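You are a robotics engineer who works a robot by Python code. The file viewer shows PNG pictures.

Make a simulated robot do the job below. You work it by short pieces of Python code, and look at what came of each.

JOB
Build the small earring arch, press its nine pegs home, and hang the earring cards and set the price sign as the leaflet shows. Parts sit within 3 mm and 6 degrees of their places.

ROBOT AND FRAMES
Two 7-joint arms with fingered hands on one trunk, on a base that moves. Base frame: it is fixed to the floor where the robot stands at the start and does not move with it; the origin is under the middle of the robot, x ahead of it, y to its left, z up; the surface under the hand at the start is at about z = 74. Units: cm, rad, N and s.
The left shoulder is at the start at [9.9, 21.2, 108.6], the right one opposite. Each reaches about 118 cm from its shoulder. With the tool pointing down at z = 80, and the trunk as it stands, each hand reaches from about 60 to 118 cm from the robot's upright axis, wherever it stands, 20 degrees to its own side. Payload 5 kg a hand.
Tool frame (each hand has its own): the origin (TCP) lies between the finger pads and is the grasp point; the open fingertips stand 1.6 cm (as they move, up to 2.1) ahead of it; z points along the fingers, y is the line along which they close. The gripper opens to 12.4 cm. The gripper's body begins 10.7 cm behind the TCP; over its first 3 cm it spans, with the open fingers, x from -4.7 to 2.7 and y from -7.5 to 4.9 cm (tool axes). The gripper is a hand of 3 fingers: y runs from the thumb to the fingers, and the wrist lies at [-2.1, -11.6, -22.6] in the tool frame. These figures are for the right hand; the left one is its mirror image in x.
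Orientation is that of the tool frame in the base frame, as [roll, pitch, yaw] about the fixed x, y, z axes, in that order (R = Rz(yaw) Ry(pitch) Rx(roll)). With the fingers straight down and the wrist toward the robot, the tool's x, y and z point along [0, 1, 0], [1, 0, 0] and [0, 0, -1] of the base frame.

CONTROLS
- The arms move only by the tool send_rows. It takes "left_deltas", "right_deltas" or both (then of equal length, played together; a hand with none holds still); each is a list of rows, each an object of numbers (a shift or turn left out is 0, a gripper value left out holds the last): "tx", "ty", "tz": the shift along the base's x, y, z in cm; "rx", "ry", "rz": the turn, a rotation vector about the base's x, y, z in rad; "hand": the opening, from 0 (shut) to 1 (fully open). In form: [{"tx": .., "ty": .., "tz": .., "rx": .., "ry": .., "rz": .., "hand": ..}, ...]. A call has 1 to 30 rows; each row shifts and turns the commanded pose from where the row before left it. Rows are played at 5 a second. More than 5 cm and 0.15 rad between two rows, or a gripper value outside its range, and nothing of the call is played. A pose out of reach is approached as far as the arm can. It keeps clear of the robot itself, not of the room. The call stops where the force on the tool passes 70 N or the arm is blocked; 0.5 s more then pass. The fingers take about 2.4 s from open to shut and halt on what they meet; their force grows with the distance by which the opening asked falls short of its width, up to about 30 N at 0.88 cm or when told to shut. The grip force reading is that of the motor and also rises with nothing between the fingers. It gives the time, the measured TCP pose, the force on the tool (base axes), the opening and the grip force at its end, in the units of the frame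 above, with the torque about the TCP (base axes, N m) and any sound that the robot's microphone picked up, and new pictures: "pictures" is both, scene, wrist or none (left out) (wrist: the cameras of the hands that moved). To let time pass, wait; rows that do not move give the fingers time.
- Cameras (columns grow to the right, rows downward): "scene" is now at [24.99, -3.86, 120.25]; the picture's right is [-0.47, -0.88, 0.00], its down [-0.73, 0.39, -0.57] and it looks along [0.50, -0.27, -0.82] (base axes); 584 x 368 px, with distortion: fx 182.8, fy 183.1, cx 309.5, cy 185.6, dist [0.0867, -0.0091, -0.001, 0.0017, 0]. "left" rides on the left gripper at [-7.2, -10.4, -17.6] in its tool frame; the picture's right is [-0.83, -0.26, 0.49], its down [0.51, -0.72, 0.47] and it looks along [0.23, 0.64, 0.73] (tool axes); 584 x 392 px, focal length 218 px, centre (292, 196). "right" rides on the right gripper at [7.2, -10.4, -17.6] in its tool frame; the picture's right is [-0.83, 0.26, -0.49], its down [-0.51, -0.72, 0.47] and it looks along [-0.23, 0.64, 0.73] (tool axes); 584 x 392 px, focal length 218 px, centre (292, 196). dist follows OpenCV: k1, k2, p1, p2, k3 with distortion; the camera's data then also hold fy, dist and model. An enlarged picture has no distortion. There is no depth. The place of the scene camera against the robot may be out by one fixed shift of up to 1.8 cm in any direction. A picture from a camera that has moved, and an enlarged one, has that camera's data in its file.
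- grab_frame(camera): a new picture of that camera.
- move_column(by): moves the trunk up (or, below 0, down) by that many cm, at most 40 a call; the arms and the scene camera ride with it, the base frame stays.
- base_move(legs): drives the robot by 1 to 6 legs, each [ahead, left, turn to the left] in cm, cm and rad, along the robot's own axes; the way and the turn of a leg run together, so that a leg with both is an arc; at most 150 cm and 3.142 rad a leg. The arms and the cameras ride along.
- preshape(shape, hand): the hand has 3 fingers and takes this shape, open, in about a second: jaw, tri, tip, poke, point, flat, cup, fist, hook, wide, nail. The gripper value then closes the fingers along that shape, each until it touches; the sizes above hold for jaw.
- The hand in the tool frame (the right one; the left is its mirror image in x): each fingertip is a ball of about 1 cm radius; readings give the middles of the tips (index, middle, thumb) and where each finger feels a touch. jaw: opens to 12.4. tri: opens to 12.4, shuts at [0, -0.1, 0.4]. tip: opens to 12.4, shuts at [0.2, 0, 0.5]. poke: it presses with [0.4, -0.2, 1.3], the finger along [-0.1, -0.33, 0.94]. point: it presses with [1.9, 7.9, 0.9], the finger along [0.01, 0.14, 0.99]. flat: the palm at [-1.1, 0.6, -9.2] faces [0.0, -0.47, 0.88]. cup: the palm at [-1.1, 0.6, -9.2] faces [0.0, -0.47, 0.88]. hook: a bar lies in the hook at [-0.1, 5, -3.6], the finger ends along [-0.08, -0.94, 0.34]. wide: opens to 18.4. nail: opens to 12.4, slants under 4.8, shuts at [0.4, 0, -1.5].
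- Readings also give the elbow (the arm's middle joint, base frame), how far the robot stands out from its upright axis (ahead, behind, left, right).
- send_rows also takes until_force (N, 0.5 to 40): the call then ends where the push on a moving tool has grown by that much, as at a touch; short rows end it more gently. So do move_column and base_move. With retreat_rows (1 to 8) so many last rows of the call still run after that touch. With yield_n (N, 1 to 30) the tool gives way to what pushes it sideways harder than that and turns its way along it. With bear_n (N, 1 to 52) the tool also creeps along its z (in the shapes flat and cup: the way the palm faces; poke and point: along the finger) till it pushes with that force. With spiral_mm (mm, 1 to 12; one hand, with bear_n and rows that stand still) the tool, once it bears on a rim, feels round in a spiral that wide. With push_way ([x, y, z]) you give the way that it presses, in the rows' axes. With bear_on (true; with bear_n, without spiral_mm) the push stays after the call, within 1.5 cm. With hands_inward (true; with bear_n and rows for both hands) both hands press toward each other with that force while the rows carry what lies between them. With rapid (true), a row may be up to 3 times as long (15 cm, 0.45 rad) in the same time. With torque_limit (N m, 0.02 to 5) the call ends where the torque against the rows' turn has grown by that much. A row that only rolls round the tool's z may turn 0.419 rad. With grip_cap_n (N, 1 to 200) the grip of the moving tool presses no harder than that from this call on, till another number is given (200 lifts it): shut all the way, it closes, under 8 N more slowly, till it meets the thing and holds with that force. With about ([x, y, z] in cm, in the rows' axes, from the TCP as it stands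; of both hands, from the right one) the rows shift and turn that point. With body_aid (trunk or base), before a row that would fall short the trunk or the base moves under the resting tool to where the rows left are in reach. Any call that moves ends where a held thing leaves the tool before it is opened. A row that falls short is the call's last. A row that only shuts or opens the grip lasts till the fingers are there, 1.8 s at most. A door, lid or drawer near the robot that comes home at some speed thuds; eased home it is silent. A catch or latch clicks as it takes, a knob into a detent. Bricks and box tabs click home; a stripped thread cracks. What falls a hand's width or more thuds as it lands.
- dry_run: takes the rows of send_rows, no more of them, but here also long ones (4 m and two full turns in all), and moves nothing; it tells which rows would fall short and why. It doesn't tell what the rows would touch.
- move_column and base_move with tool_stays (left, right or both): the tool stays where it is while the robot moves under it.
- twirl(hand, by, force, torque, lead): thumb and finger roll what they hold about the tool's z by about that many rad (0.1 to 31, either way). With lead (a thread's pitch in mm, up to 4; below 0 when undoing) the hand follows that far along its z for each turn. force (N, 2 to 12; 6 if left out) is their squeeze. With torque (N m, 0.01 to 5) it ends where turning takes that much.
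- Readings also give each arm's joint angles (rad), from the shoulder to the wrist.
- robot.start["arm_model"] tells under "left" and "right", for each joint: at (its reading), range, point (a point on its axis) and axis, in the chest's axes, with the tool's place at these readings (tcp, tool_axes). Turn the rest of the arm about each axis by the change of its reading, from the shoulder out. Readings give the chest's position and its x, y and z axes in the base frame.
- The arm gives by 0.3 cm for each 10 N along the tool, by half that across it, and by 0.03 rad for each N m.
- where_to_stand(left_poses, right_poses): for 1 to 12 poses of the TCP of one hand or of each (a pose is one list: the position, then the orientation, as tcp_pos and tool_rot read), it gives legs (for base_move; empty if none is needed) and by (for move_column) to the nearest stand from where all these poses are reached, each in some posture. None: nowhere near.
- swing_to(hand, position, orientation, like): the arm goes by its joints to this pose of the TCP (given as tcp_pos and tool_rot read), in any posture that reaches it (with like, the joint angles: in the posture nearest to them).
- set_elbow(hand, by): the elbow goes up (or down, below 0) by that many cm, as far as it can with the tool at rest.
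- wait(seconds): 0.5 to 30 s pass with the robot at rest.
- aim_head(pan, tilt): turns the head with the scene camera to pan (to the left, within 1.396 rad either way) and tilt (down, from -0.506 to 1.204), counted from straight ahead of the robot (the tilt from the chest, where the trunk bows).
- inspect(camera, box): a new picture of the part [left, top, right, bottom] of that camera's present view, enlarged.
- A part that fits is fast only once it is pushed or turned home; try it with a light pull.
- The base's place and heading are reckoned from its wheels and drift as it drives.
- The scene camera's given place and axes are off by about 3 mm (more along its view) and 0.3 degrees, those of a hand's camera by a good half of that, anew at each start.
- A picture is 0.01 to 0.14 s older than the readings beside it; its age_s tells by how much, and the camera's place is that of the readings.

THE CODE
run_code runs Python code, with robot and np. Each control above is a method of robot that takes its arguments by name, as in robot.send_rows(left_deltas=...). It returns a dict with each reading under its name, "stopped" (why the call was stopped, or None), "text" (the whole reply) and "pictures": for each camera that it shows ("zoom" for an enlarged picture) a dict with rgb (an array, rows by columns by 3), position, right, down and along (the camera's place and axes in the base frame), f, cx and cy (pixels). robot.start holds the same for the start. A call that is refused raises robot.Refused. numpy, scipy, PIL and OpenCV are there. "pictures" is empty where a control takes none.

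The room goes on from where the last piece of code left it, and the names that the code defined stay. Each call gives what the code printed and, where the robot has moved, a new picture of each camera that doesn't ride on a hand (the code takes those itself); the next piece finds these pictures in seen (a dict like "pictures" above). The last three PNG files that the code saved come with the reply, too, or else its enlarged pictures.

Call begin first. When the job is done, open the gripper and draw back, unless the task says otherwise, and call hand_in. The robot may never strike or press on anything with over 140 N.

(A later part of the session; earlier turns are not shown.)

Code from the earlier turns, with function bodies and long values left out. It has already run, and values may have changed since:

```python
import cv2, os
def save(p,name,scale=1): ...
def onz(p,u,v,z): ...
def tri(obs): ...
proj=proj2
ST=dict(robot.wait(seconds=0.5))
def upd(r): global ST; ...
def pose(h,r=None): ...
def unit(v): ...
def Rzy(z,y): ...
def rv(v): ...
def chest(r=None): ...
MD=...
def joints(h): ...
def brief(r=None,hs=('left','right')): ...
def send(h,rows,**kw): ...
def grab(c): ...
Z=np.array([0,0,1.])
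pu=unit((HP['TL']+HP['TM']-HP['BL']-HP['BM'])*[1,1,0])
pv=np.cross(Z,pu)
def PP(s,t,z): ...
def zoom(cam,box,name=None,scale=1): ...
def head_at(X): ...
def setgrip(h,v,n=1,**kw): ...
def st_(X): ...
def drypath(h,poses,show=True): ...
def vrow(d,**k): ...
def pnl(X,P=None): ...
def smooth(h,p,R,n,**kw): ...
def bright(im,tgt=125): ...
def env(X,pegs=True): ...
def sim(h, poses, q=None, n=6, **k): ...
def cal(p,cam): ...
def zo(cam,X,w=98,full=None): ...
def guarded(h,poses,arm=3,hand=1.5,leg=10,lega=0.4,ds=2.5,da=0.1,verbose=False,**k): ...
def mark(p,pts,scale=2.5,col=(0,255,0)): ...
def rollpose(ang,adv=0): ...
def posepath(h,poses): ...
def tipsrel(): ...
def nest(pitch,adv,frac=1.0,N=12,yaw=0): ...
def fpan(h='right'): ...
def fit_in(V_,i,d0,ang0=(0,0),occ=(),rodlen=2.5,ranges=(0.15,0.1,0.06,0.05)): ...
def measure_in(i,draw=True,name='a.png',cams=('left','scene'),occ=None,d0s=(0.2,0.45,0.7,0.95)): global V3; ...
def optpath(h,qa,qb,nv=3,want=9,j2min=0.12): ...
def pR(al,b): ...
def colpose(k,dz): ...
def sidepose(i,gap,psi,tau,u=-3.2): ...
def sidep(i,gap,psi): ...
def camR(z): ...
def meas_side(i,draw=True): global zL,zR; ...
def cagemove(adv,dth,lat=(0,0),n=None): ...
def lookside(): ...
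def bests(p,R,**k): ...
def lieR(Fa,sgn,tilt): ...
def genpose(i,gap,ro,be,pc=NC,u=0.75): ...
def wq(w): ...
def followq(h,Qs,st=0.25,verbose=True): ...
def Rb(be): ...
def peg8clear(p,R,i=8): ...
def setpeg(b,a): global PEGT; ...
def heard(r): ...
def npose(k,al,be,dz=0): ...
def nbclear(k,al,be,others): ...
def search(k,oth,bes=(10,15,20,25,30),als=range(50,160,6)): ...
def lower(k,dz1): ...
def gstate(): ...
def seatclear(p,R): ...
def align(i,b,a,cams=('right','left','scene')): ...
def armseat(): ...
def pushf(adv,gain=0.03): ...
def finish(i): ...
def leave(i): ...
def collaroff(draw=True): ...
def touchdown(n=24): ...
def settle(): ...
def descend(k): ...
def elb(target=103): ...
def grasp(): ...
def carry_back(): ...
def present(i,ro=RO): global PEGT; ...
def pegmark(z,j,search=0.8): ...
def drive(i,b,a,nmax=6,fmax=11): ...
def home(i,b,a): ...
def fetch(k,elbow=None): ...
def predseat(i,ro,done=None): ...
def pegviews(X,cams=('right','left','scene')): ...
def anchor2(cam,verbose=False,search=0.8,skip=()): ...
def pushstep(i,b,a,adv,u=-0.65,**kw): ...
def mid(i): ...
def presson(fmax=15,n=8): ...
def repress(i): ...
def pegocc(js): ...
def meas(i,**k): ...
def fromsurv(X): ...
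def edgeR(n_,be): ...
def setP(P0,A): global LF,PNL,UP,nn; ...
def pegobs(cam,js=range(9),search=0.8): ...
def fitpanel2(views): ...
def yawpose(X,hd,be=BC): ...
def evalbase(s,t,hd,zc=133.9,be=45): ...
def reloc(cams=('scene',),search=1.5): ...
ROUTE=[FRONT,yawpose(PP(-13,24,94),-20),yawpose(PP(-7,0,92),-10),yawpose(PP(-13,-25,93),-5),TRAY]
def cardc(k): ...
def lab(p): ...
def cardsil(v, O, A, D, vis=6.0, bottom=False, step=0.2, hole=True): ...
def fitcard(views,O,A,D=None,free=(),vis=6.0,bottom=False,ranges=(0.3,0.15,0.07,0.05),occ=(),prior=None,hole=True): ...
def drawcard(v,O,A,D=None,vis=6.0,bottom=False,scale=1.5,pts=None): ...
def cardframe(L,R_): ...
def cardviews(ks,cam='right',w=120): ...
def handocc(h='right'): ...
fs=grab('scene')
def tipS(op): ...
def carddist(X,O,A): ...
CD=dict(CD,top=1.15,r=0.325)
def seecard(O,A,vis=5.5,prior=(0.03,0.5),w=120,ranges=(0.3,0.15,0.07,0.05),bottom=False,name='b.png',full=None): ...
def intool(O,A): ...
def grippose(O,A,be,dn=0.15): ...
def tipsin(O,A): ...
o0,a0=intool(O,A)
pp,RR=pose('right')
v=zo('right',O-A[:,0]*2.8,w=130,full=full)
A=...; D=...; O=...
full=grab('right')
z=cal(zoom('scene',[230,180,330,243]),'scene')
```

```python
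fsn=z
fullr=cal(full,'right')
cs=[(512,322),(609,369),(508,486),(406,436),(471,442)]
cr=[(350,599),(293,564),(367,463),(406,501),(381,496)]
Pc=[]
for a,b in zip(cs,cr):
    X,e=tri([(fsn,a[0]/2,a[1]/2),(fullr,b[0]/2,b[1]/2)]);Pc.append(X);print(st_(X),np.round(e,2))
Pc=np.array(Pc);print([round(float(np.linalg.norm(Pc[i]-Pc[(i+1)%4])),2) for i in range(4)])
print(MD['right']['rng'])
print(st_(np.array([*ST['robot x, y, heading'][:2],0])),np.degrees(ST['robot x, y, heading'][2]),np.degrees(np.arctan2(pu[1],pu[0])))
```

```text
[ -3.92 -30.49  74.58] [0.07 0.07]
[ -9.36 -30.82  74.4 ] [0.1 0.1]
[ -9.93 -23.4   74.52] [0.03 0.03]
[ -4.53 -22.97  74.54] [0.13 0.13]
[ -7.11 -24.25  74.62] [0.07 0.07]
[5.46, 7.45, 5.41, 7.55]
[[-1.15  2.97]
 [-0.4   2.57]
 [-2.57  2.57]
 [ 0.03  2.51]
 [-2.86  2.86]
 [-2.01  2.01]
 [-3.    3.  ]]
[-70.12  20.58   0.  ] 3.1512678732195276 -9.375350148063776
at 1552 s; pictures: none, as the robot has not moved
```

```python
CD=dict(CD,H=7.5)
ch=chest();print(ch[0],st_(ch[0]),st_(ch[1]@MD['right']['S']+ch[0]))
def hz(hd): return pu*np.cos(np.radians(hd))+pv*np.sin(np.radians(hd))
for dz in (0,-10,-20):
    ch=(chest()[0]+Z*dz,chest()[1])
    for t_ in (-30,-20,-10,0):
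        for hd in (-40,-20,0,10):
            p=PP(-29.3,t_,74.6);R=Rzy(hz(hd),Z)
            print(dz,t_,hd,bests(p,R))
ch=chest()
```

```text
[-15.02   2.03 133.92] [-68.22  20.65 133.92] [-61.75   0.4  133.35]
0 -30 -40 ([-0.28, 0.19, 0.2, 1.45, 0.84, 1.41, -0.51], 0.59, 11.4, 4.7)
0 -30 -20 ([-0.33, 0.26, 0.25, 1.39, 0.63, 1.36, -0.15], 0.65, 15.4, 5.5)
0 -30 0 ([-0.29, 0.25, 0.43, 1.28, 0.23, 1.38, 0.32], 0.63, 14.9, 5.7)
0 -30 10 ([-0.23, 0.24, 0.54, 1.21, 0.02, 1.45, 0.56], 0.55, 14.1, 5.5)
0 -20 -40 ([-0.27, 0.15, 0.05, 1.51, 0.83, 1.49, -0.66], 0.52, 8.9, 4.7)
0 -20 -20 ([-0.34, 0.21, 0.11, 1.49, 0.63, 1.38, -0.32], 0.61, 13.1, 5.5)
0 -20 0 ([-0.35, 0.24, 0.23, 1.42, 0.34, 1.35, 0.09], 0.64, 14.8, 5.7)
0 -20 10 ([-0.32, 0.24, 0.31, 1.37, 0.16, 1.38, 0.32], 0.62, 14.6, 5.5)
0 -10 -40 ([-0.23, 0.11, -0.11, 1.52, 0.81, 1.57, -0.81], 0.44, 5.9, 4.7)
0 -10 -20 ([-0.31, 0.18, -0.05, 1.53, 0.64, 1.42, -0.49], 0.58, 9.1, 5.5)
0 -10 0 ([-0.35, 0.27, 0.0, 1.51, 0.44, 1.36, -0.15], 0.65, 14.5, 5.7)
0 -10 10 ([-0.34, 0.25, 0.09, 1.47, 0.26, 1.35, 0.08], 0.66, 14.9, 5.5)
0 0 -40 ([-0.15, 0.12, -0.35, 1.48, 0.85, 1.7, -0.99], 0.31, 4.9, 4.7)
0 0 -20 ([-0.24, 0.21, -0.3, 1.53, 0.71, 1.51, -0.71], 0.5, 7.2, 5.5)
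0 0 0 ([-0.3, 0.27, -0.2, 1.54, 0.5, 1.37, -0.36], 0.64, 11.2, 5.7)
0 0 10 ([-0.31, 0.29, -0.14, 1.53, 0.36, 1.33, -0.17], 0.67, 13.2, 5.5)
-10 -30 -40 ([-0.43, 0.28, 0.18, 1.76, 0.99, 1.34, -0.69], 0.66, 15.6, 4.7)
-10 -30 -20 ([-0.49, 0.28, 0.3, 1.7, 0.72, 1.21, -0.26], 0.67, 18.8, 5.5)
-10 -30 0 ([-0.46, 0.27, 0.46, 1.6, 0.34, 1.2, 0.26], 0.68, 19.4, 5.7)
-10 -30 10 ([-0.44, 0.31, 0.5, 1.53, 0.21, 1.27, 0.47], 0.71, 18.7, 5.5)
-10 -20 -40 ([-0.4, 0.23, 0.02, 1.82, 0.93, 1.41, -0.85], 0.6, 12.1, 4.7)
-10 -20 -20 ([-0.48, 0.27, 0.13, 1.8, 0.74, 1.25, -0.46], 0.67, 15.7, 5.5)
-10 -20 0 ([-0.5, 0.27, 0.27, 1.73, 0.42, 1.18, 0.03], 0.66, 18.8, 5.7)
-10 -20 10 ([-0.48, 0.29, 0.33, 1.68, 0.27, 1.21, 0.26], 0.67, 18.7, 5.5)
-10 -10 -40 ([-0.34, 0.19, -0.15, 1.83, 0.88, 1.48, -0.99], 0.53, 7.3, 4.7)
-10 -10 -20 ([-0.44, 0.27, -0.08, 1.84, 0.75, 1.32, -0.66], 0.67, 10.7, 5.5)
-10 -10 0 ([-0.48, 0.49, -0.12, 1.81, 0.71, 1.32, -0.41], 0.67, 18.1, 5.7)
-10 -10 10 ([-0.48, 0.27, 0.16, 1.78, 0.3, 1.17, 0.06], 0.67, 16.5, 5.5)
-10 0 -40 ([-0.23, 0.21, -0.39, 1.79, 0.88, 1.61, -1.19], 0.39, 5.6, 4.7)
-10 0 -20 ([-0.33, 0.31, -0.34, 1.84, 0.79, 1.42, -0.89], 0.59, 7.8, 5.5)
-10 0 0 ([-0.37, 0.5, -0.34, 1.85, 0.74, 1.34, -0.63], 0.66, 13.6, 5.7)
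-10 0 10 ([-0.38, 0.58, -0.34, 1.84, 0.69, 1.31, -0.48], 0.68, 17.2, 5.5)
-20 -30 -40 ([-0.58, 0.54, 0.1, 2.02, -1.89, -1.48, 2.2], 0.49, 15.6, 4.7)
-20 -30 -20 ([-0.59, 0.27, 0.41, 1.97, 0.79, 1.05, -0.32], 0.55, 18.8, 5.5)
-20 -30 0 ([-0.54, 0.21, 0.6, 1.86, 0.31, 1.0, 0.34], 0.61, 19.4, 5.7)
-20 -30 10 ([-0.51, 0.24, 0.65, 1.8, 0.16, 1.08, 0.58], 0.64, 18.7, 5.5)
-20 -20 -40 ([-0.48, 0.54, -0.13, 2.08, -1.96, -1.57, 2.01], 0.43, 15.6, 4.7)
-20 -20 -20 ([-0.61, 0.75, -0.12, 2.06, -1.98, -1.55, 2.3], 0.45, 18.8, 5.5)
-20 -20 0 ([-0.62, 0.29, 0.34, 2.0, 0.51, 1.04, -0.03], 0.52, 19.4, 5.7)
-20 -20 10 ([-0.57, 0.23, 0.46, 1.95, 0.24, 1.03, 0.34], 0.57, 18.7, 5.5)
-20 -10 -40 ([-0.36, 0.46, -0.31, 2.1, -2.08, -1.58, 1.85], 0.42, 11.7, 4.7)
-20 -10 -20 ([-0.42, 0.76, -0.41, 2.11, -2.02, -1.61, 2.07], 0.4, 17.8, 5.5)
-20 -10 0 ([-0.5, 0.96, -0.4, 2.08, -2.07, -1.57, 2.36], 0.43, 19.4, 5.7)
-20 -10 10 ([-0.56, 1.0, -0.32, 2.05, 1.0, 1.51, -0.6], 0.46, 18.7, 5.5)
-20 0 -40 ([-0.27, 0.27, -0.42, 2.06, -2.24, -1.52, 1.77], 0.45, 6.2, 4.7)
-20 0 -20 ([-0.24, 0.65, -0.62, 2.11, -2.1, -1.59, 1.89], 0.4, 12.6, 5.5)
-20 0 0 ([-0.19, 0.93, -0.76, 2.12, -2.07, -1.59, 2.12], 0.39, 18.8, 5.7)
-20 0 10 ([-0.15, 1.05, -0.82, 2.11, -2.08, -1.58, 2.25], 0.41, 18.1, 5.5)
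at 1552 s; pictures: none, as the robot has not moved
```

```python
fs=head_at(PP(-28,-3,108));cam_=fs['position'];print(st_(cam_))
p=PP(-28,2,110);vd=unit(p-cam_);lf=unit(np.cross(Z,vd));
RA=Rzy(lf,-vd);RB=Rzy(lf,np.cross(vd,lf))
print(RB[:,0]@vd,bests(p,RA),bests(p,RB))
p0,R0=pose('right');print(joints('right'))
mid=(PP(-22,-15,104),Rzy(unit(pu+pv*0.6-Z*0.5),unit(pv*0.5-pu*0.4+Z*0.6)))
print(sim('right',[mid,(p,RA)]),sim('right',[mid,(p,RA),(p,RB)]))
print(drypath('right',[mid,(p,RA),(p,RB)]))
```

```text
[-54.77  17.22 146.87]
-1.0 ([-0.15, 0.31, 0.55, 2.18, 2.52, -1.39, -2.1], 0.33, 16.6, 21.9) ([-1.06, 1.45, 0.21, 2.43, -1.84, -1.26, -2.83], 0.08, 26.6, 30.4)
[ 0.61  1.88 -1.18  1.97  0.46  0.46 -0.28]
{'arm': 18.3, 'hand': 15.8, 'mg': 0.33, 'err': 0.0, 'q': array([ 0.85,  1.65, -1.46,  2.18,  0.53,  1.31, -0.42])} {'arm': 18.3, 'hand': 15.8, 'mg': 0.08, 'err': 0.0, 'q': array([ 0.7 ,  1.59, -1.62,  2.43,  1.34,  1.39,  0.28])}
every row is in reach
True
at 1553 s; pictures: scene
```

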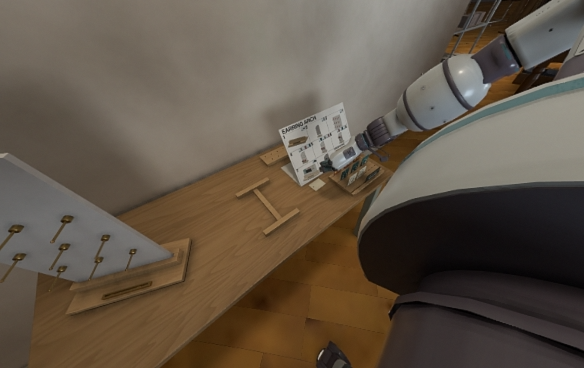

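```python
pV=PP(-25,0,107);vd=unit(pV-cam_);lf=unit(np.cross(Z,vd));RA=Rzy(lf,-vd);RB=Rzy(lf,np.cross(vd,lf))
setgrip('right',0.02,n=4,grip_cap_n=8);gstate()
guarded('right',[mid,(pV,RA)],arm=5,hand=5,leg=12,lega=0.5);robot.wait(seconds=0.5)
def gridview(axes,name):
    pp,RR=pose('right');v=zo('scene',pp-RR[:,2]*7,w=130)
    im=cv2.resize(bright(v['rgb'],120),None,fx=2,fy=2,interpolation=cv2.INTER_CUBIC)
    for a in range(-8,9,2):
        for b in range(-18,3,2):
            X=np.zeros(3);X[axes[0]]=a;X[2]=b;X[axes[1]]=axes[2]
            u=proj(v,pp+RR@X)[0]*2;cv2.circle(im,(int(u[0]),int(u[1])),4 if a==0 or b==0 else 2,(255,0,0) if a==0 and b==0 else (0,255,0) if a>=0 else (255,255,0),-1)
    save(im,name);return v,pp,RR,np.array(ST['right_fingertips'])
VA=gridview((0,1,3.0),'a.png');print(joints('right'))
guarded('right',[(pV,RB)],arm=5,hand=5,leg=12,lega=0.5);robot.wait(seconds=0.5)
VB=gridview((1,0,0.0),'b.png');print(joints('right'),ST['right_fingertips'])
```

```text
op 0.12 gf 0.1 None [0.34, 1.08, 0.6] [0.01, -1.18, 0.35] [0.04, -0.06, -0.09] z 92.85
[ 0.82  1.61 -1.43  2.07  0.52  1.37 -0.39]
[ 0.64  1.56 -1.52  2.32  1.35  1.4   0.35] [[0.34, 1.08, 0.6], [-1.27, -0.39, -5.66], [0.01, -1.18, 0.35]]
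at 1567 s; pictures: scene, a.png, b.png
```

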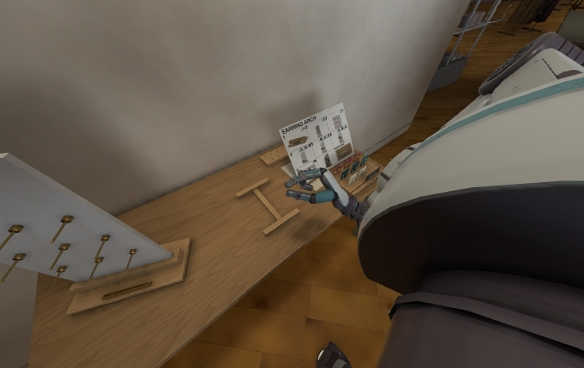

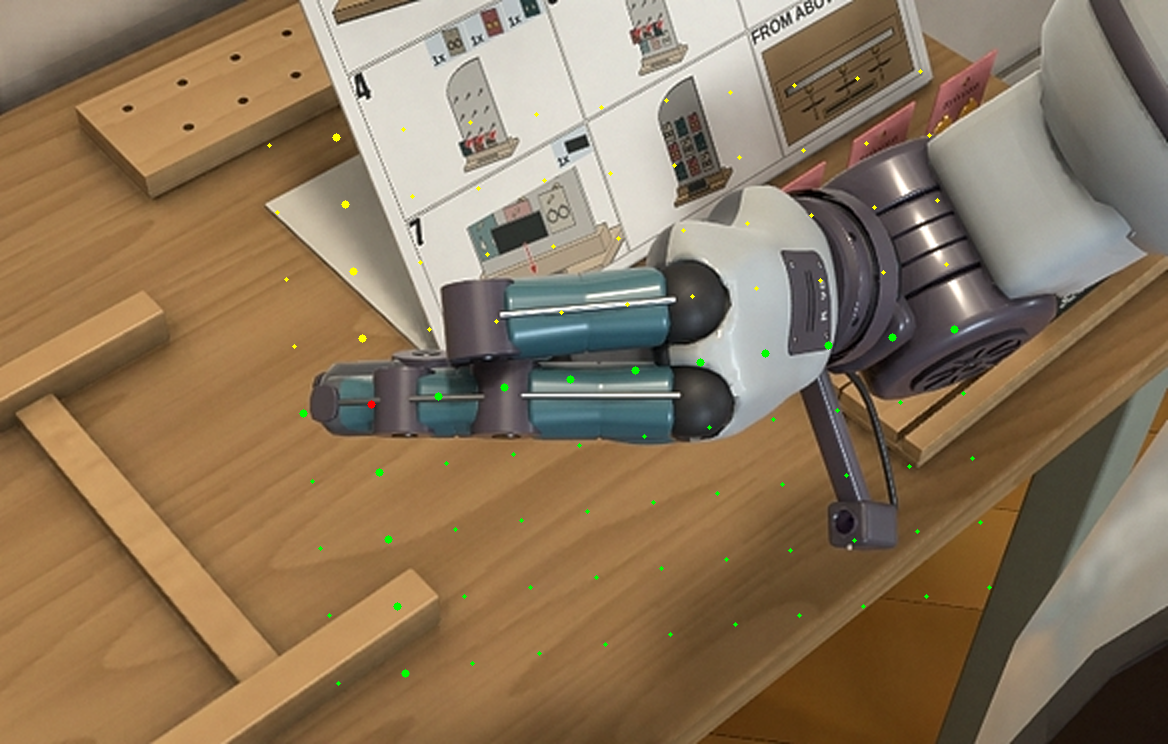

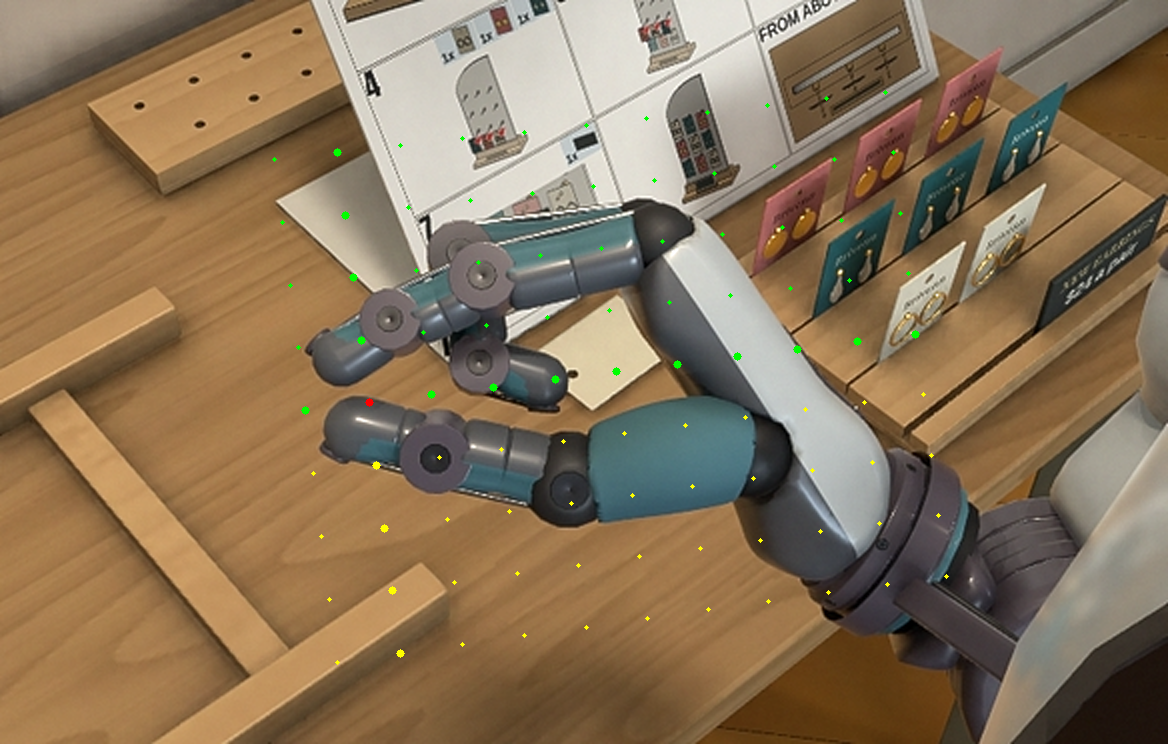

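```python
TS=np.array([(0.34,1.08,0.6,1.0),(0.6,2.1,-1.2,1.05),(0.85,2.7,-2.8,1.05),(1.1,3.25,-4.3,1.1),(1.25,3.5,-6.2,1.15),(1.4,3.7,-8.1,1.15),(1.6,3.9,-10.1,1.2),
(-1.55,3.9,-10.1,1.2),(-1.6,4,-8,1.2),(-1.6,4.05,-5.8,1.2),(-1.65,4.1,-3.7,1.2),(-1.5,2.3,-3.8,1.05),(-1.4,0.5,-3.9,1.05),(-1.27,-0.39,-5.66,1.0),
(0,-1.18,0.35,1.05),(0,-2.35,-2.1,1.25),(0,-3.2,-4.2,1.25),(0,-4,-6.1,1.4),(0.3,-3.7,-9,2),(0.3,-4,-12,1.6),
(1.0,2.2,-11.3,1.7),(-1.2,2.2,-11.3,1.7),(0.7,-0.3,-12.7,1.9),(-1.6,-0.3,-12.7,1.9),(0.3,-3,-14.3,2.1),(-2.2,-3,-14.3,2.1),(-1.2,-6,-15.5,3),(7.4,-11,-18.3,2.0),(3.5,-9,-17,1.2)])
def downR(hd): return Rzy(-Z,hz(hd))
Pm=Pc[:4].mean(0);topd=unit(((Pc[2]+Pc[3])-(Pc[0]+Pc[1]))*[1,1,0]);print(st_(Pm),np.degrees(np.arctan2(topd@pv,topd@pu)))
Pp=Pm-topd*0.7
for hd,X in [(60,Pp),(90,PP(-16,-25,76)),(125,PP(-25.7,-22,76))]:
    p=X*[1,1,0]+Z*76.1;R=downR(hd);W=TS[:,:3]@R.T+p
    print(hd,bests(p,R),{k:round(float((v_-TS[:,3]).min()),1) for k,v_ in env(W).items() if k in('leaf','tray','riser')})
path=[(PP(-20,-15,100),Rzy(unit(pu*0.6+pv*0.5-Z*0.7),unit(pv*0.6+Z*0.4))),(Pp*[1,1,0]-pu*4+Z*90,downR(60)),(Pp*[1,1,0]+Z*79,downR(60)),(PP(-25.7,-22,76),downR(125))]
print(sim('right',path[:3]),sim('right',path));print(drypath('right',path))
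```

```text
[ -6.94 -26.92  74.51] 94.49225059729262
60 ([0.17, 1.28, -0.3, 1.47, 1.97, -0.79, -1.24], 0.89, 10.6, 2.1) {'leaf': 1.7, 'tray': 2.5, 'riser': 14.6}
90 ([-0.01, 1.28, -0.15, 1.59, 1.98, -1.06, -1.63], 0.89, 10.6, 4.7) {'leaf': 11.2, 'tray': 4.6, 'riser': 11.1}
125 ([1.0, 1.5, -1.47, 1.76, 2.1, -1.04, -2.08], 0.75, 11.2, 4.7) {'leaf': 20.3, 'tray': 8.1, 'riser': 13.0}
{'arm': 13.5, 'hand': 3.4, 'mg': 0.23, 'err': 0.0, 'q': array([-0.8 ,  1.89,  0.11,  1.52,  0.08,  0.49,  1.12])} {'arm': 11.1, 'hand': 3.4, 'mg': 0.23, 'err': 0.0, 'q': array([-0.81,  2.  , -0.02,  1.76, -0.41,  0.73,  0.62])}
every row is in reach
True
at 1567 s; pictures: scene
```

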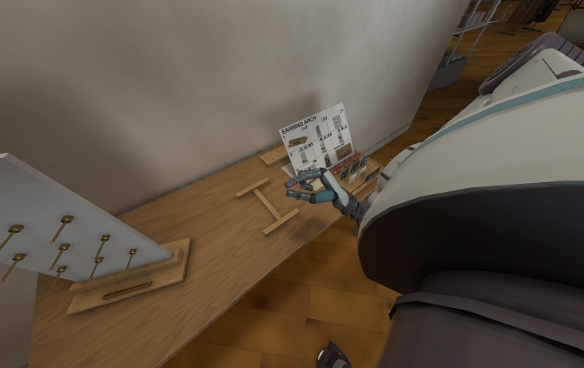

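```python
setgrip('right',0.09,n=1)
guarded('right',path[:2],arm=5,hand=3,leg=10,lega=0.45)
Fq=np.array(ST['right_fingertips']);print(Fq,ST['right_opening'])
Rd=downR(60);tl=np.arctan2((Fq[0,2]+1.0)-(Fq[2,2]+1.05),Fq[0,1]-Fq[2,1]);Rd=Rd@rv([-tl,0,0]);print(((Fq[[0,2]]@Rd.T)[:,2]))
smooth('right',Pp*[1,1,0]-pu*0.3+Z*78.3,Rd,10);robot.wait(seconds=0.5)
print(joints('right'))
full=grab('right');v=zo('right',Pm,w=200,full=full)
save(mark(v,Pc,2),'a.png');vs=zo('scene',Pm,w=80);save(mark(vs,Pc,2),'b.png')
```

```text
[[ 0.17  1.42  0.59]
 [-1.27 -0.39 -5.66]
 [ 0.02 -1.67  0.4 ]] 0.83
[-0.53 -0.48]
[-0.88  1.85  0.19  1.5   0.08  0.52  1.09]
at 1580 s; pictures: scene, a.png, b.png
```

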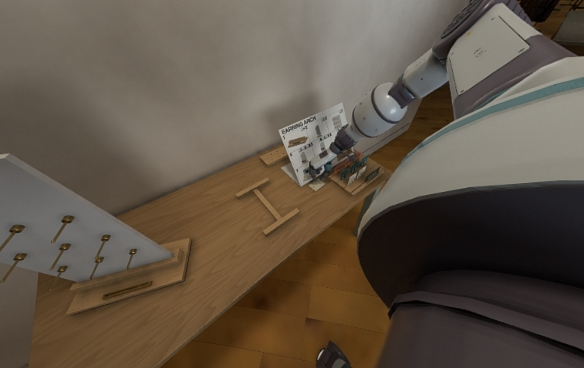

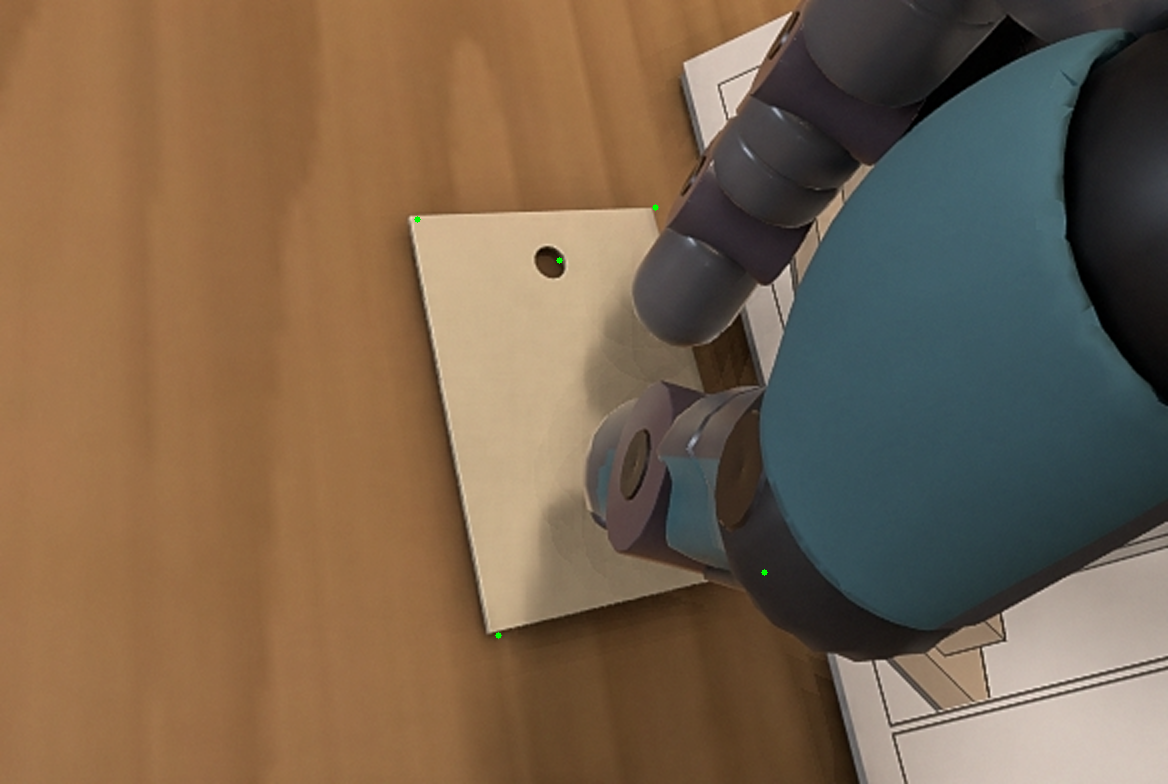

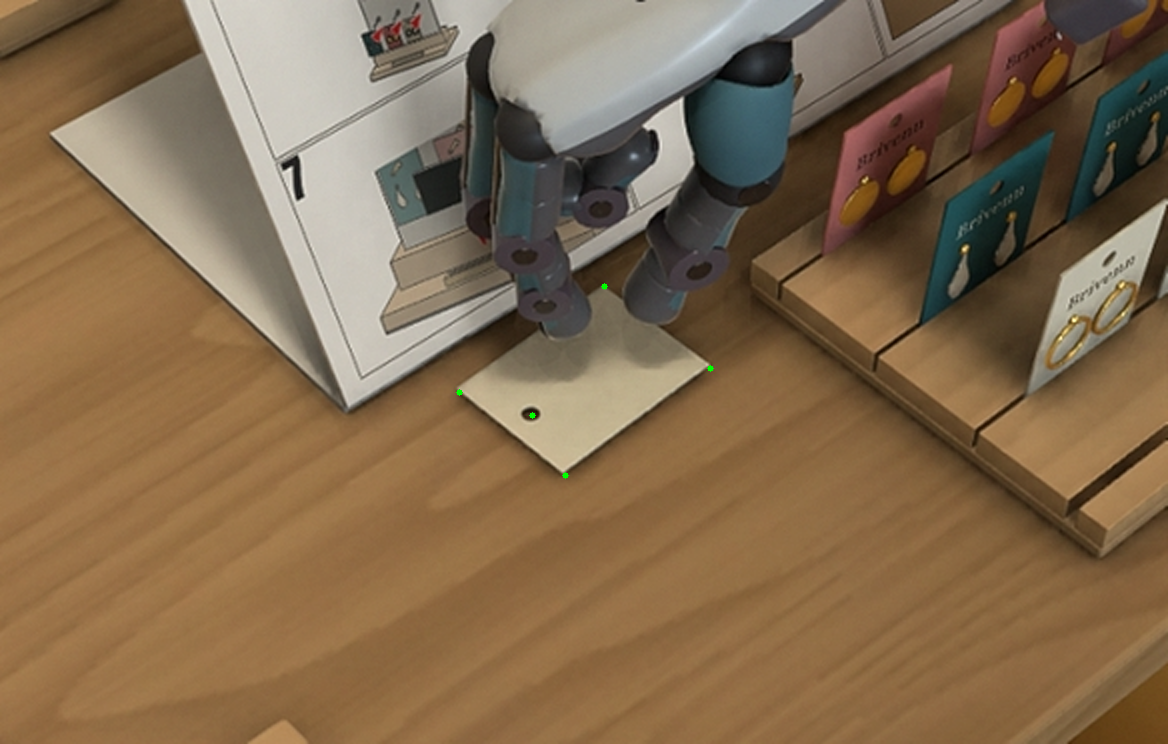

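```python
r=send('right',[dict(tz=-0.5)]*3+[dict(tz=-0.2)]*8,until_force=2.0);gstate();print(ST['right_wrist_force'])
r=send('right',[{},{},{}],bear_n=2.5,push_way=[0,0,-1]);gstate()
d=unit(-pu+pv*0.25)
r=send('right',[vrow(d*0.5)]*10+[{},{}],bear_n=2.5,push_way=[0,0,-1]);gstate();print(st_(pose('right')[0]))
full=grab('right');v=zo('right',Pm+d*5,w=200,full=full)
save(mark(v,Pc+d*5,2),'a.png');vs=zo('scene',Pm+d*5,w=80);save(mark(vs,Pc+d*5,2),'b.png')
```

```text
STOP: stopped in row 9 (right hand): the force on the tool changed by as much as was asked; the commanded pose now lies on the row's line, as far along as the tool got
  op 0.86 gf 0.1 [None, None, [0.4, -2.13, 1.73]] [0.17, 1.42, 0.59] [0.02, -1.67, 0.4] None z 76.14
[0.3, 0.3, 0.1]
  op 1.3 gf 0.0 [[0.58, 1.69, 1.73], None, [0.53, -2.11, 1.59]] [0.35, 1.52, 0.45] [0.02, -1.67, 0.4] [-0.01, -0.41, 2.3] z 76.12
  op 1.43 gf 0.0 [[-0.21, 1.66, 1.49], None, [0.48, -1.99, 1.62]] [0.35, 1.52, 0.45] [0.01, -1.58, 0.27] [-0.09, -0.17, 0.95] z 75.76
[-11.89 -26.39  75.76]
at 1586 s; pictures: scene, a.png, b.png
```

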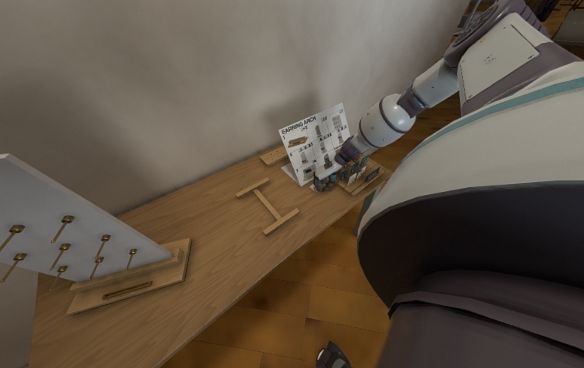

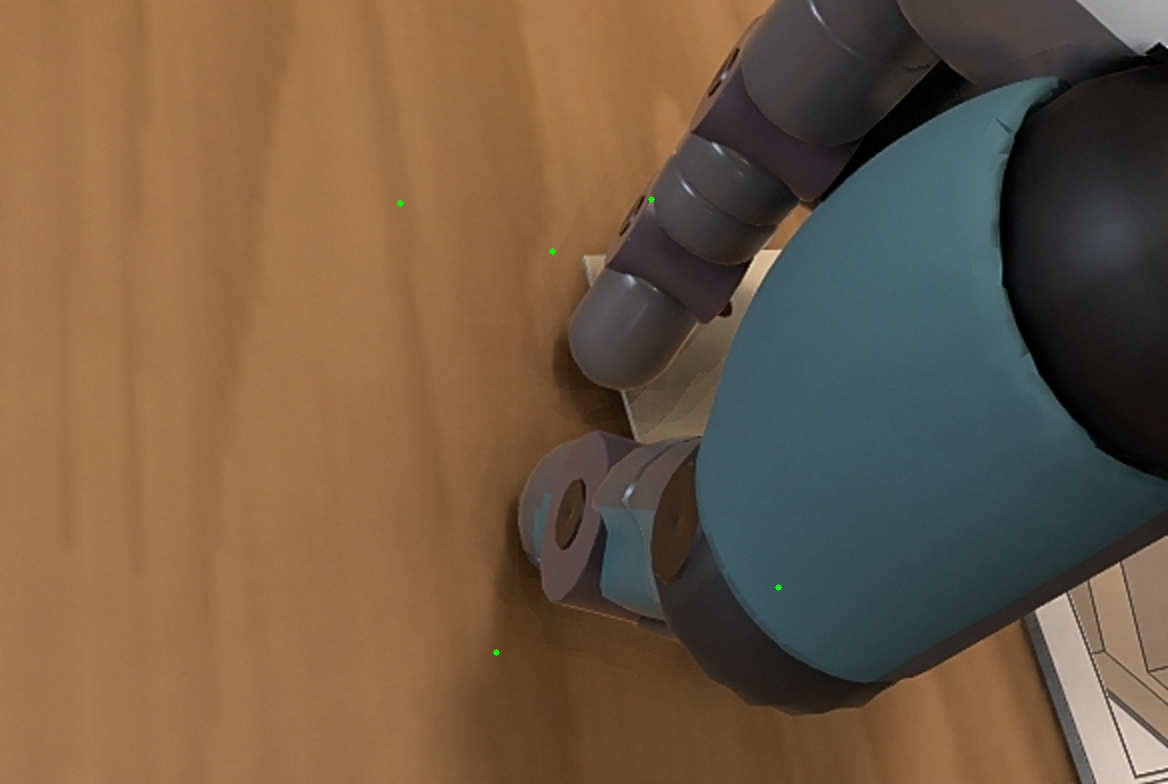

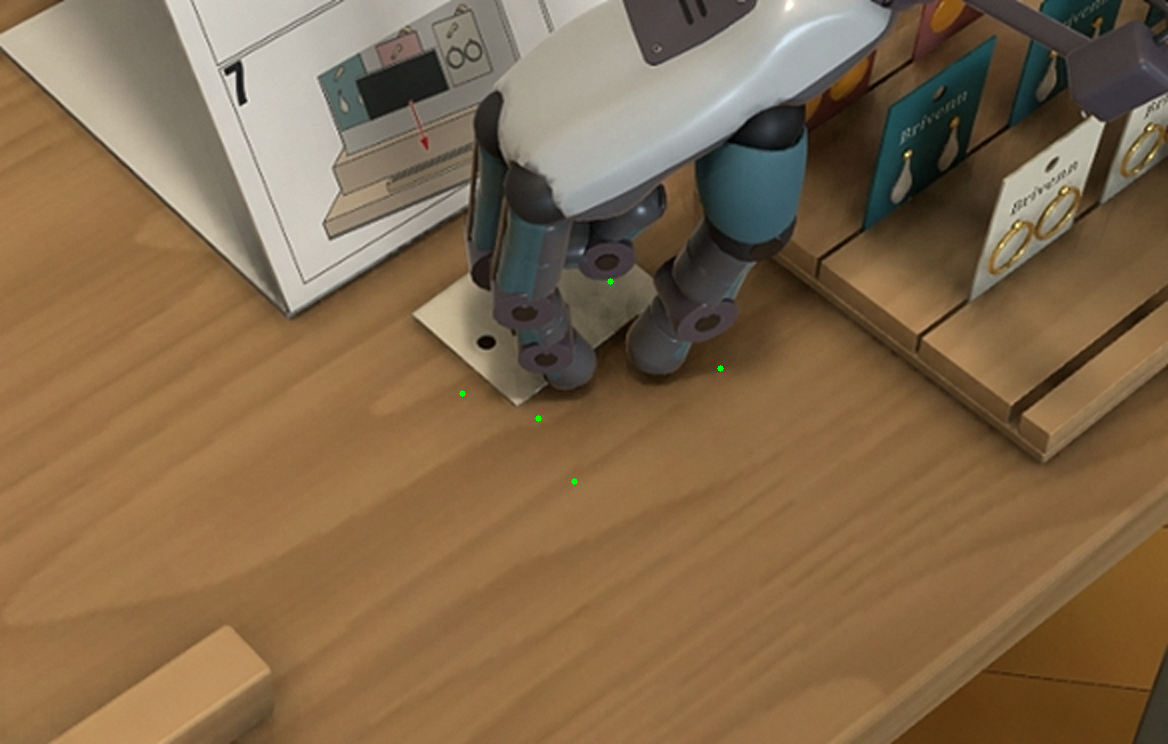

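```python
pp,RR=pose('right');send('right',[dict(tz=0.8)]*3)
guarded('right',[(PP(-22,-25,92),downR(30))],arm=5,hand=2,leg=10,lega=0.45)
r=upd(robot.preshape(shape='flat',hand='right'));print(ST['right_fingertips'],ST['right_opening'])
pp,RR=pose('right');vs=zo('scene',pp+RR@[0,3,-5],w=160);save(mark(vs,np.array(ST['right_fingertips'])@RR.T+pp,2),'b.png')
full=grab('right');save(bright(full['rgb']),'a.png',2)
```

```text
[[1.55, 11.57, -2.72], [-1.43, 12.31, -1.61], [5.89, 6.35, -5.6]] 11.91
at 1591 s; pictures: scene, b.png, a.png
```

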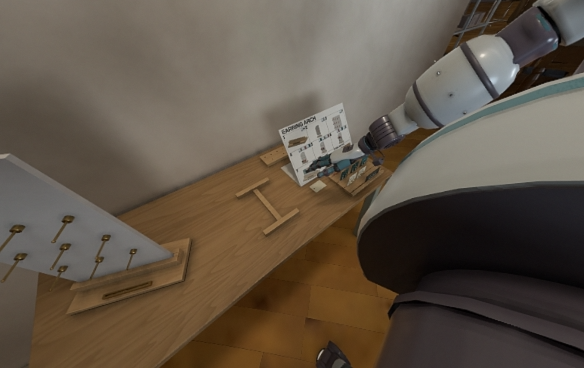

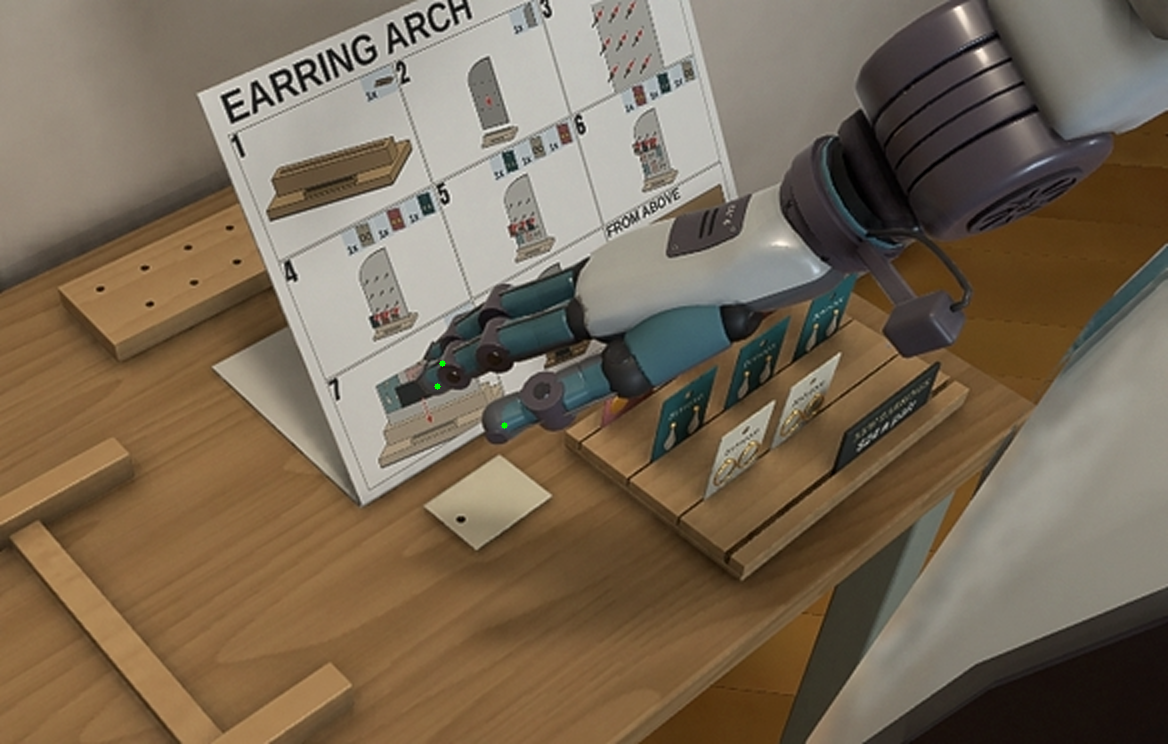

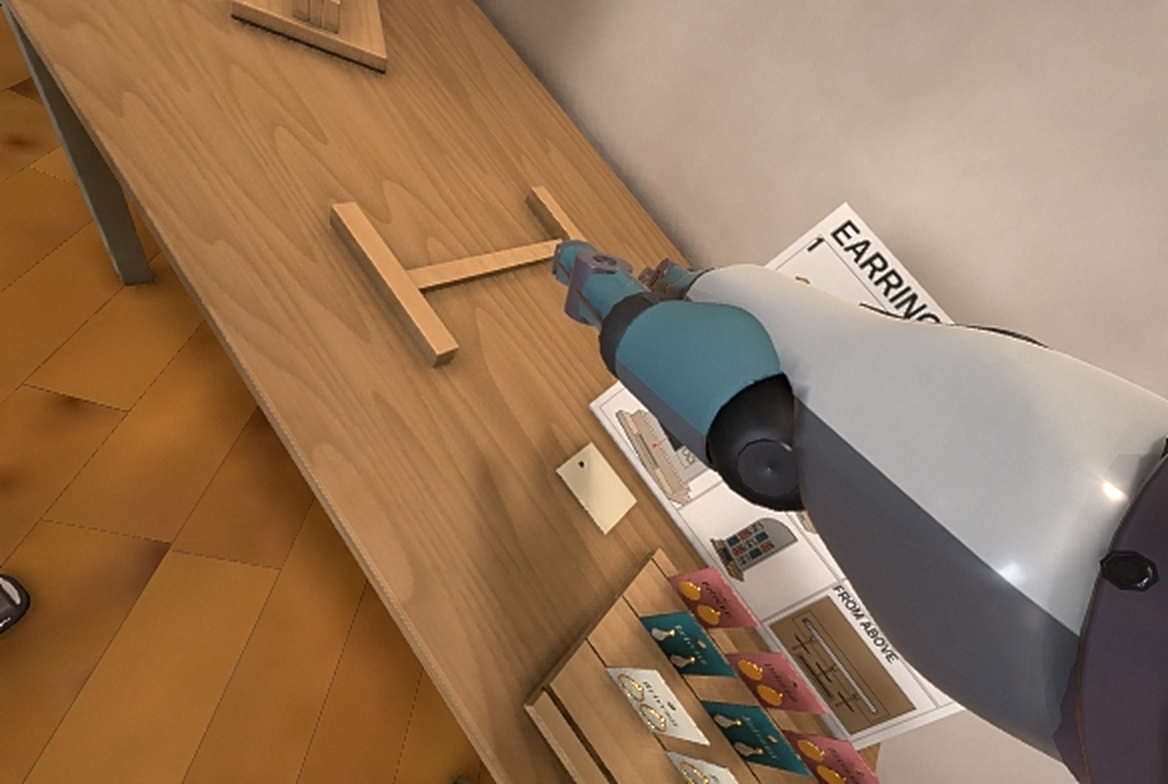

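```python
def flatA(topd): return np.column_stack([topd,np.cross(-Z,topd),-Z])
def flatcard(O,A,name='a.png',useR=True,occ=()):
    vs=[zo('scene',O-A[:,0]*2.6,w=70)]
    if useR: vs.append(zo('right',O-A[:,0]*2.6,w=100))
    O,A,D,e,ni=fitcard(vs,O,A,vis=7.3,bottom=True,prior=(0.01,0.3),ranges=(0.8,0.4,0.2,0.1,0.05),occ=occ)
    if name: save(np.vstack([drawcard(v_,O,A,vis=7.3,bottom=True,scale=1.2)[:441] for v_ in vs]),name)
    print('card',st_(O),'top hd',round(float(np.degrees(np.arctan2(A[:,0]@pv,A[:,0]@pu))),1),'out',A[:,2].round(2),round(e,4),ni)
    return O,A
Oh=onz(cal(full,'right'),581/2,464/2,74.5);print(st_(Oh))
Of,Af=flatcard(Oh,flatA(topd))
Ff=np.array(ST['right_fingertips']);Mt=Ff[:2].mean(0)
ln=Ff[1]-Ff[0];b_=0.3;a_=-(ln[1]*b_+ln[2])/ln[0];dn_=unit([a_,b_,1.]);fw=unit(np.array([0,1.,0])-dn_*dn_[1])
Bt=np.column_stack([fw,np.cross(-dn_,fw),-dn_])
def padpose(X,hd):
    f_=hz(hd);R=np.column_stack([f_,np.cross(Z,f_),Z])@Bt.T;return X-R@Mt,R
Xp=(Of-Af[:,0]*3.3)*[1,1,0]
P1=padpose(Xp+Z*77.8,-35);P2=padpose(PP(-25.7,-22,75.5),30)
print(bests(*P1),bests(*P2));print(sim('right',[P1,P2]));print(drypath('right',[P1,P2]))
print(st_(P1[0]),(Ff@P1[1].T+P1[0])[:,2])
```

```text
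[ -8.36 -23.75  74.5 ]
card [ -8.26 -23.85  74.84] top hd 92.6 out [ 0.  0. -1.] 0.004 166
([1.5, 1.36, -1.91, 2.05, 0.76, -1.42, 1.6], 0.47, 21.0, 6.1) ([-0.91, 0.82, 0.5, 2.27, 0.38, -0.81, -0.01], 0.24, 21.7, 5.4)
{'arm': 20.7, 'hand': 4.3, 'mg': 0.24, 'err': 0.0, 'q': array([ 0.56,  1.75, -1.51,  2.27, -0.24, -0.73,  1.25])}
every row is in reach
True
[-18.5  -21.01  79.07] [77.8  77.8  80.01]
at 1591 s; pictures: scene, a.png
```

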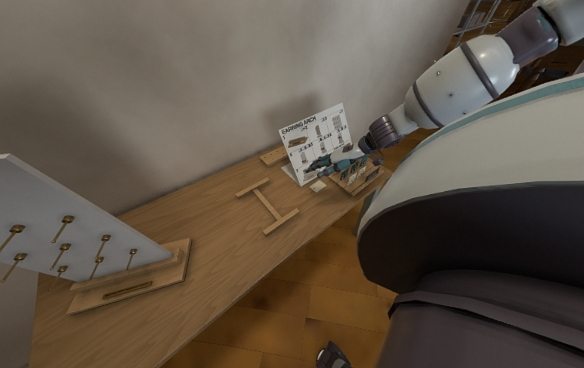

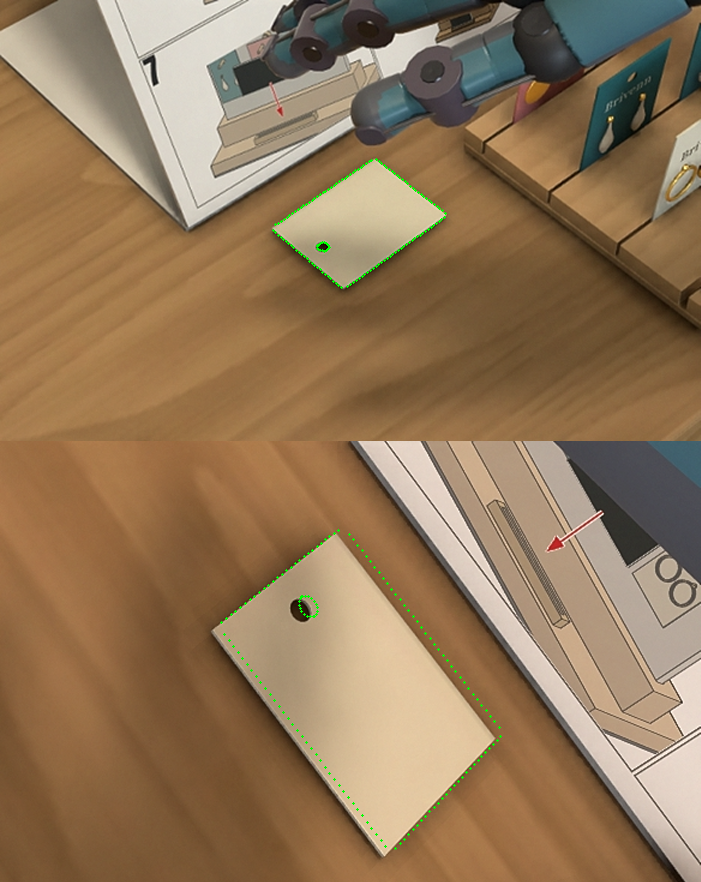

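```python
guarded('right',[(P1[0]+Z*4,P1[1])],arm=5,hand=2,leg=10,lega=0.45)
smooth('right',*P1,4)
r=send('right',[dict(tz=-0.5)]*3+[dict(tz=-0.2)]*8,until_force=1.5);gstate();print(ST['right_wrist_force'])
r=send('right',[{},{},{}],bear_n=2.5,push_way=[0,0,-1]);gstate()
d=unit(-pu+pv*0.25)
r=send('right',[vrow(d*0.5)]*8+[{},{}],bear_n=2.5,push_way=[0,0,-1]);gstate();print(st_(pose('right')[0]),ST['right_fingertips'])
Pq=np.array([Of+Af@[u,l,0] for u,l in [(1.15,2.75),(1.15,-2.75),(-6.35,2.75),(-6.35,-2.75),(0,0)]])
vs=zo('scene',Pm+d*5,w=80);save(mark(vs,Pq+d*4,2),'b.png')
```

```text
STOP: stopped in row 11 (right hand): the force on the tool changed by as much as was asked; the commanded pose now lies on the row's line, as far along as the tool got
  op 11.91 gf 0.0 [[1.94, 12.15, -2.29], None, None] [1.6, 11.92, -3.12] [5.17, 6.95, -5.78] None z 76.13
[-0.4, -0.8, 2.1]
  op 11.91 gf 0.0 [[1.83, 12.03, -2.25], None, None] [1.6, 11.89, -3.1] [5.17, 6.95, -5.78] [-0.49, 0.08, 1.44] z 76.09
  op 0.0 gf 0.1 [[1.86, 12.14, -2.45], None, None] [1.6, 11.89, -3.1] [5.17, 6.95, -5.78] [0.99, 0.28, 2.33] z 76.0
[-22.2 -20.1  76. ] [[1.6, 11.89, -3.1], [-1.61, 13.06, -2.37], [5.17, 6.95, -5.78]]
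at 1603 s; pictures: scene, b.png
```

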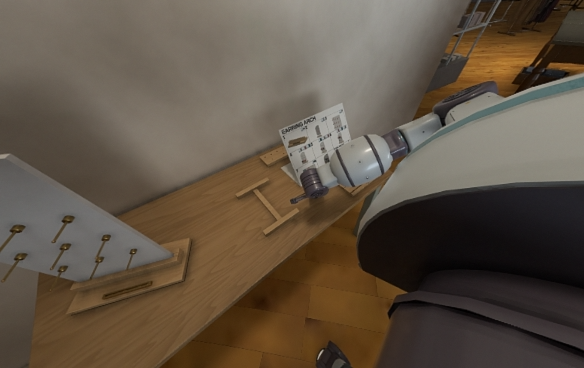

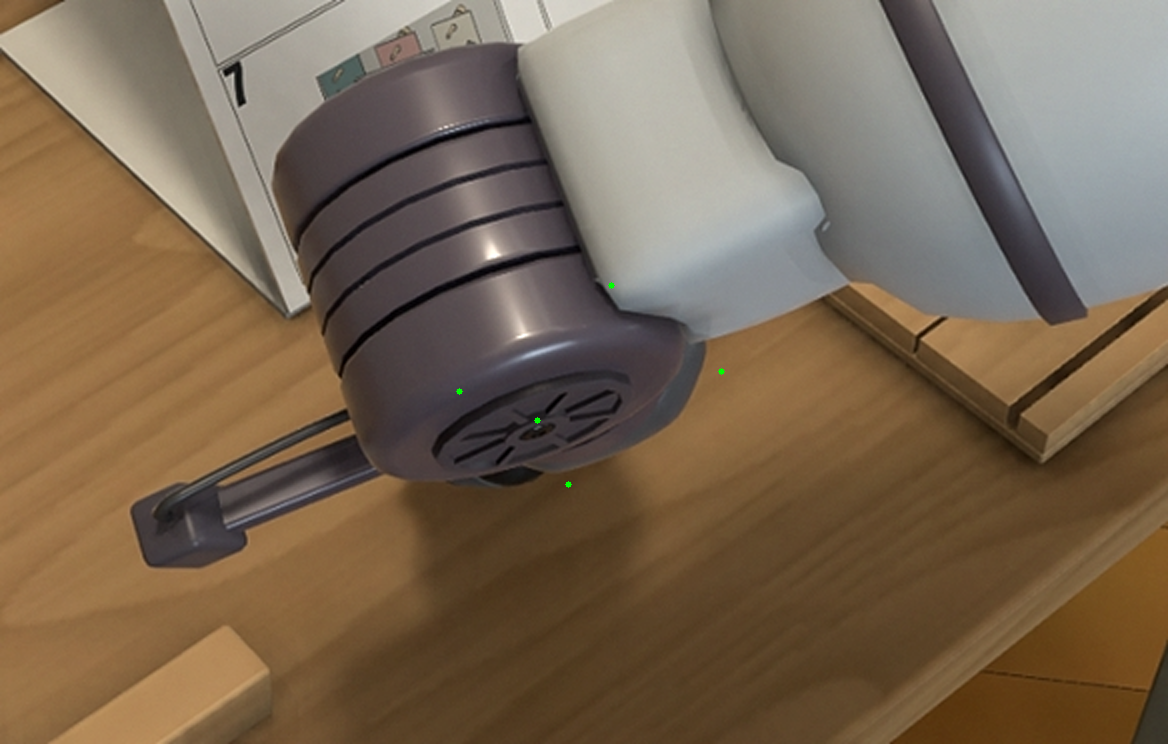

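```python
full=grab('right');v=zo('right',Pq.mean(0)+d*4,w=180,full=full);save(mark(v,Pq+d*4,2),'a.png')
fl_=grab('left');print(proj(cal(fl_,'left'),Pq.mean(0)+d*4));save(mark(cal(fl_,'left'),Pq+d*4,2),'b.png')
pp,RR=pose('right');print([st_(x).round(2) for x in np.array(ST['right_fingertips'])@RR.T+pp])
```

```text
[[672.21 113.5 ]]
[array([-10.75, -24.75,  75.06]), array([-11.54, -28.14,  75.38]), array([-11.98, -18.59,  77.28])]
at 1603 s; pictures: a.png, b.png
```

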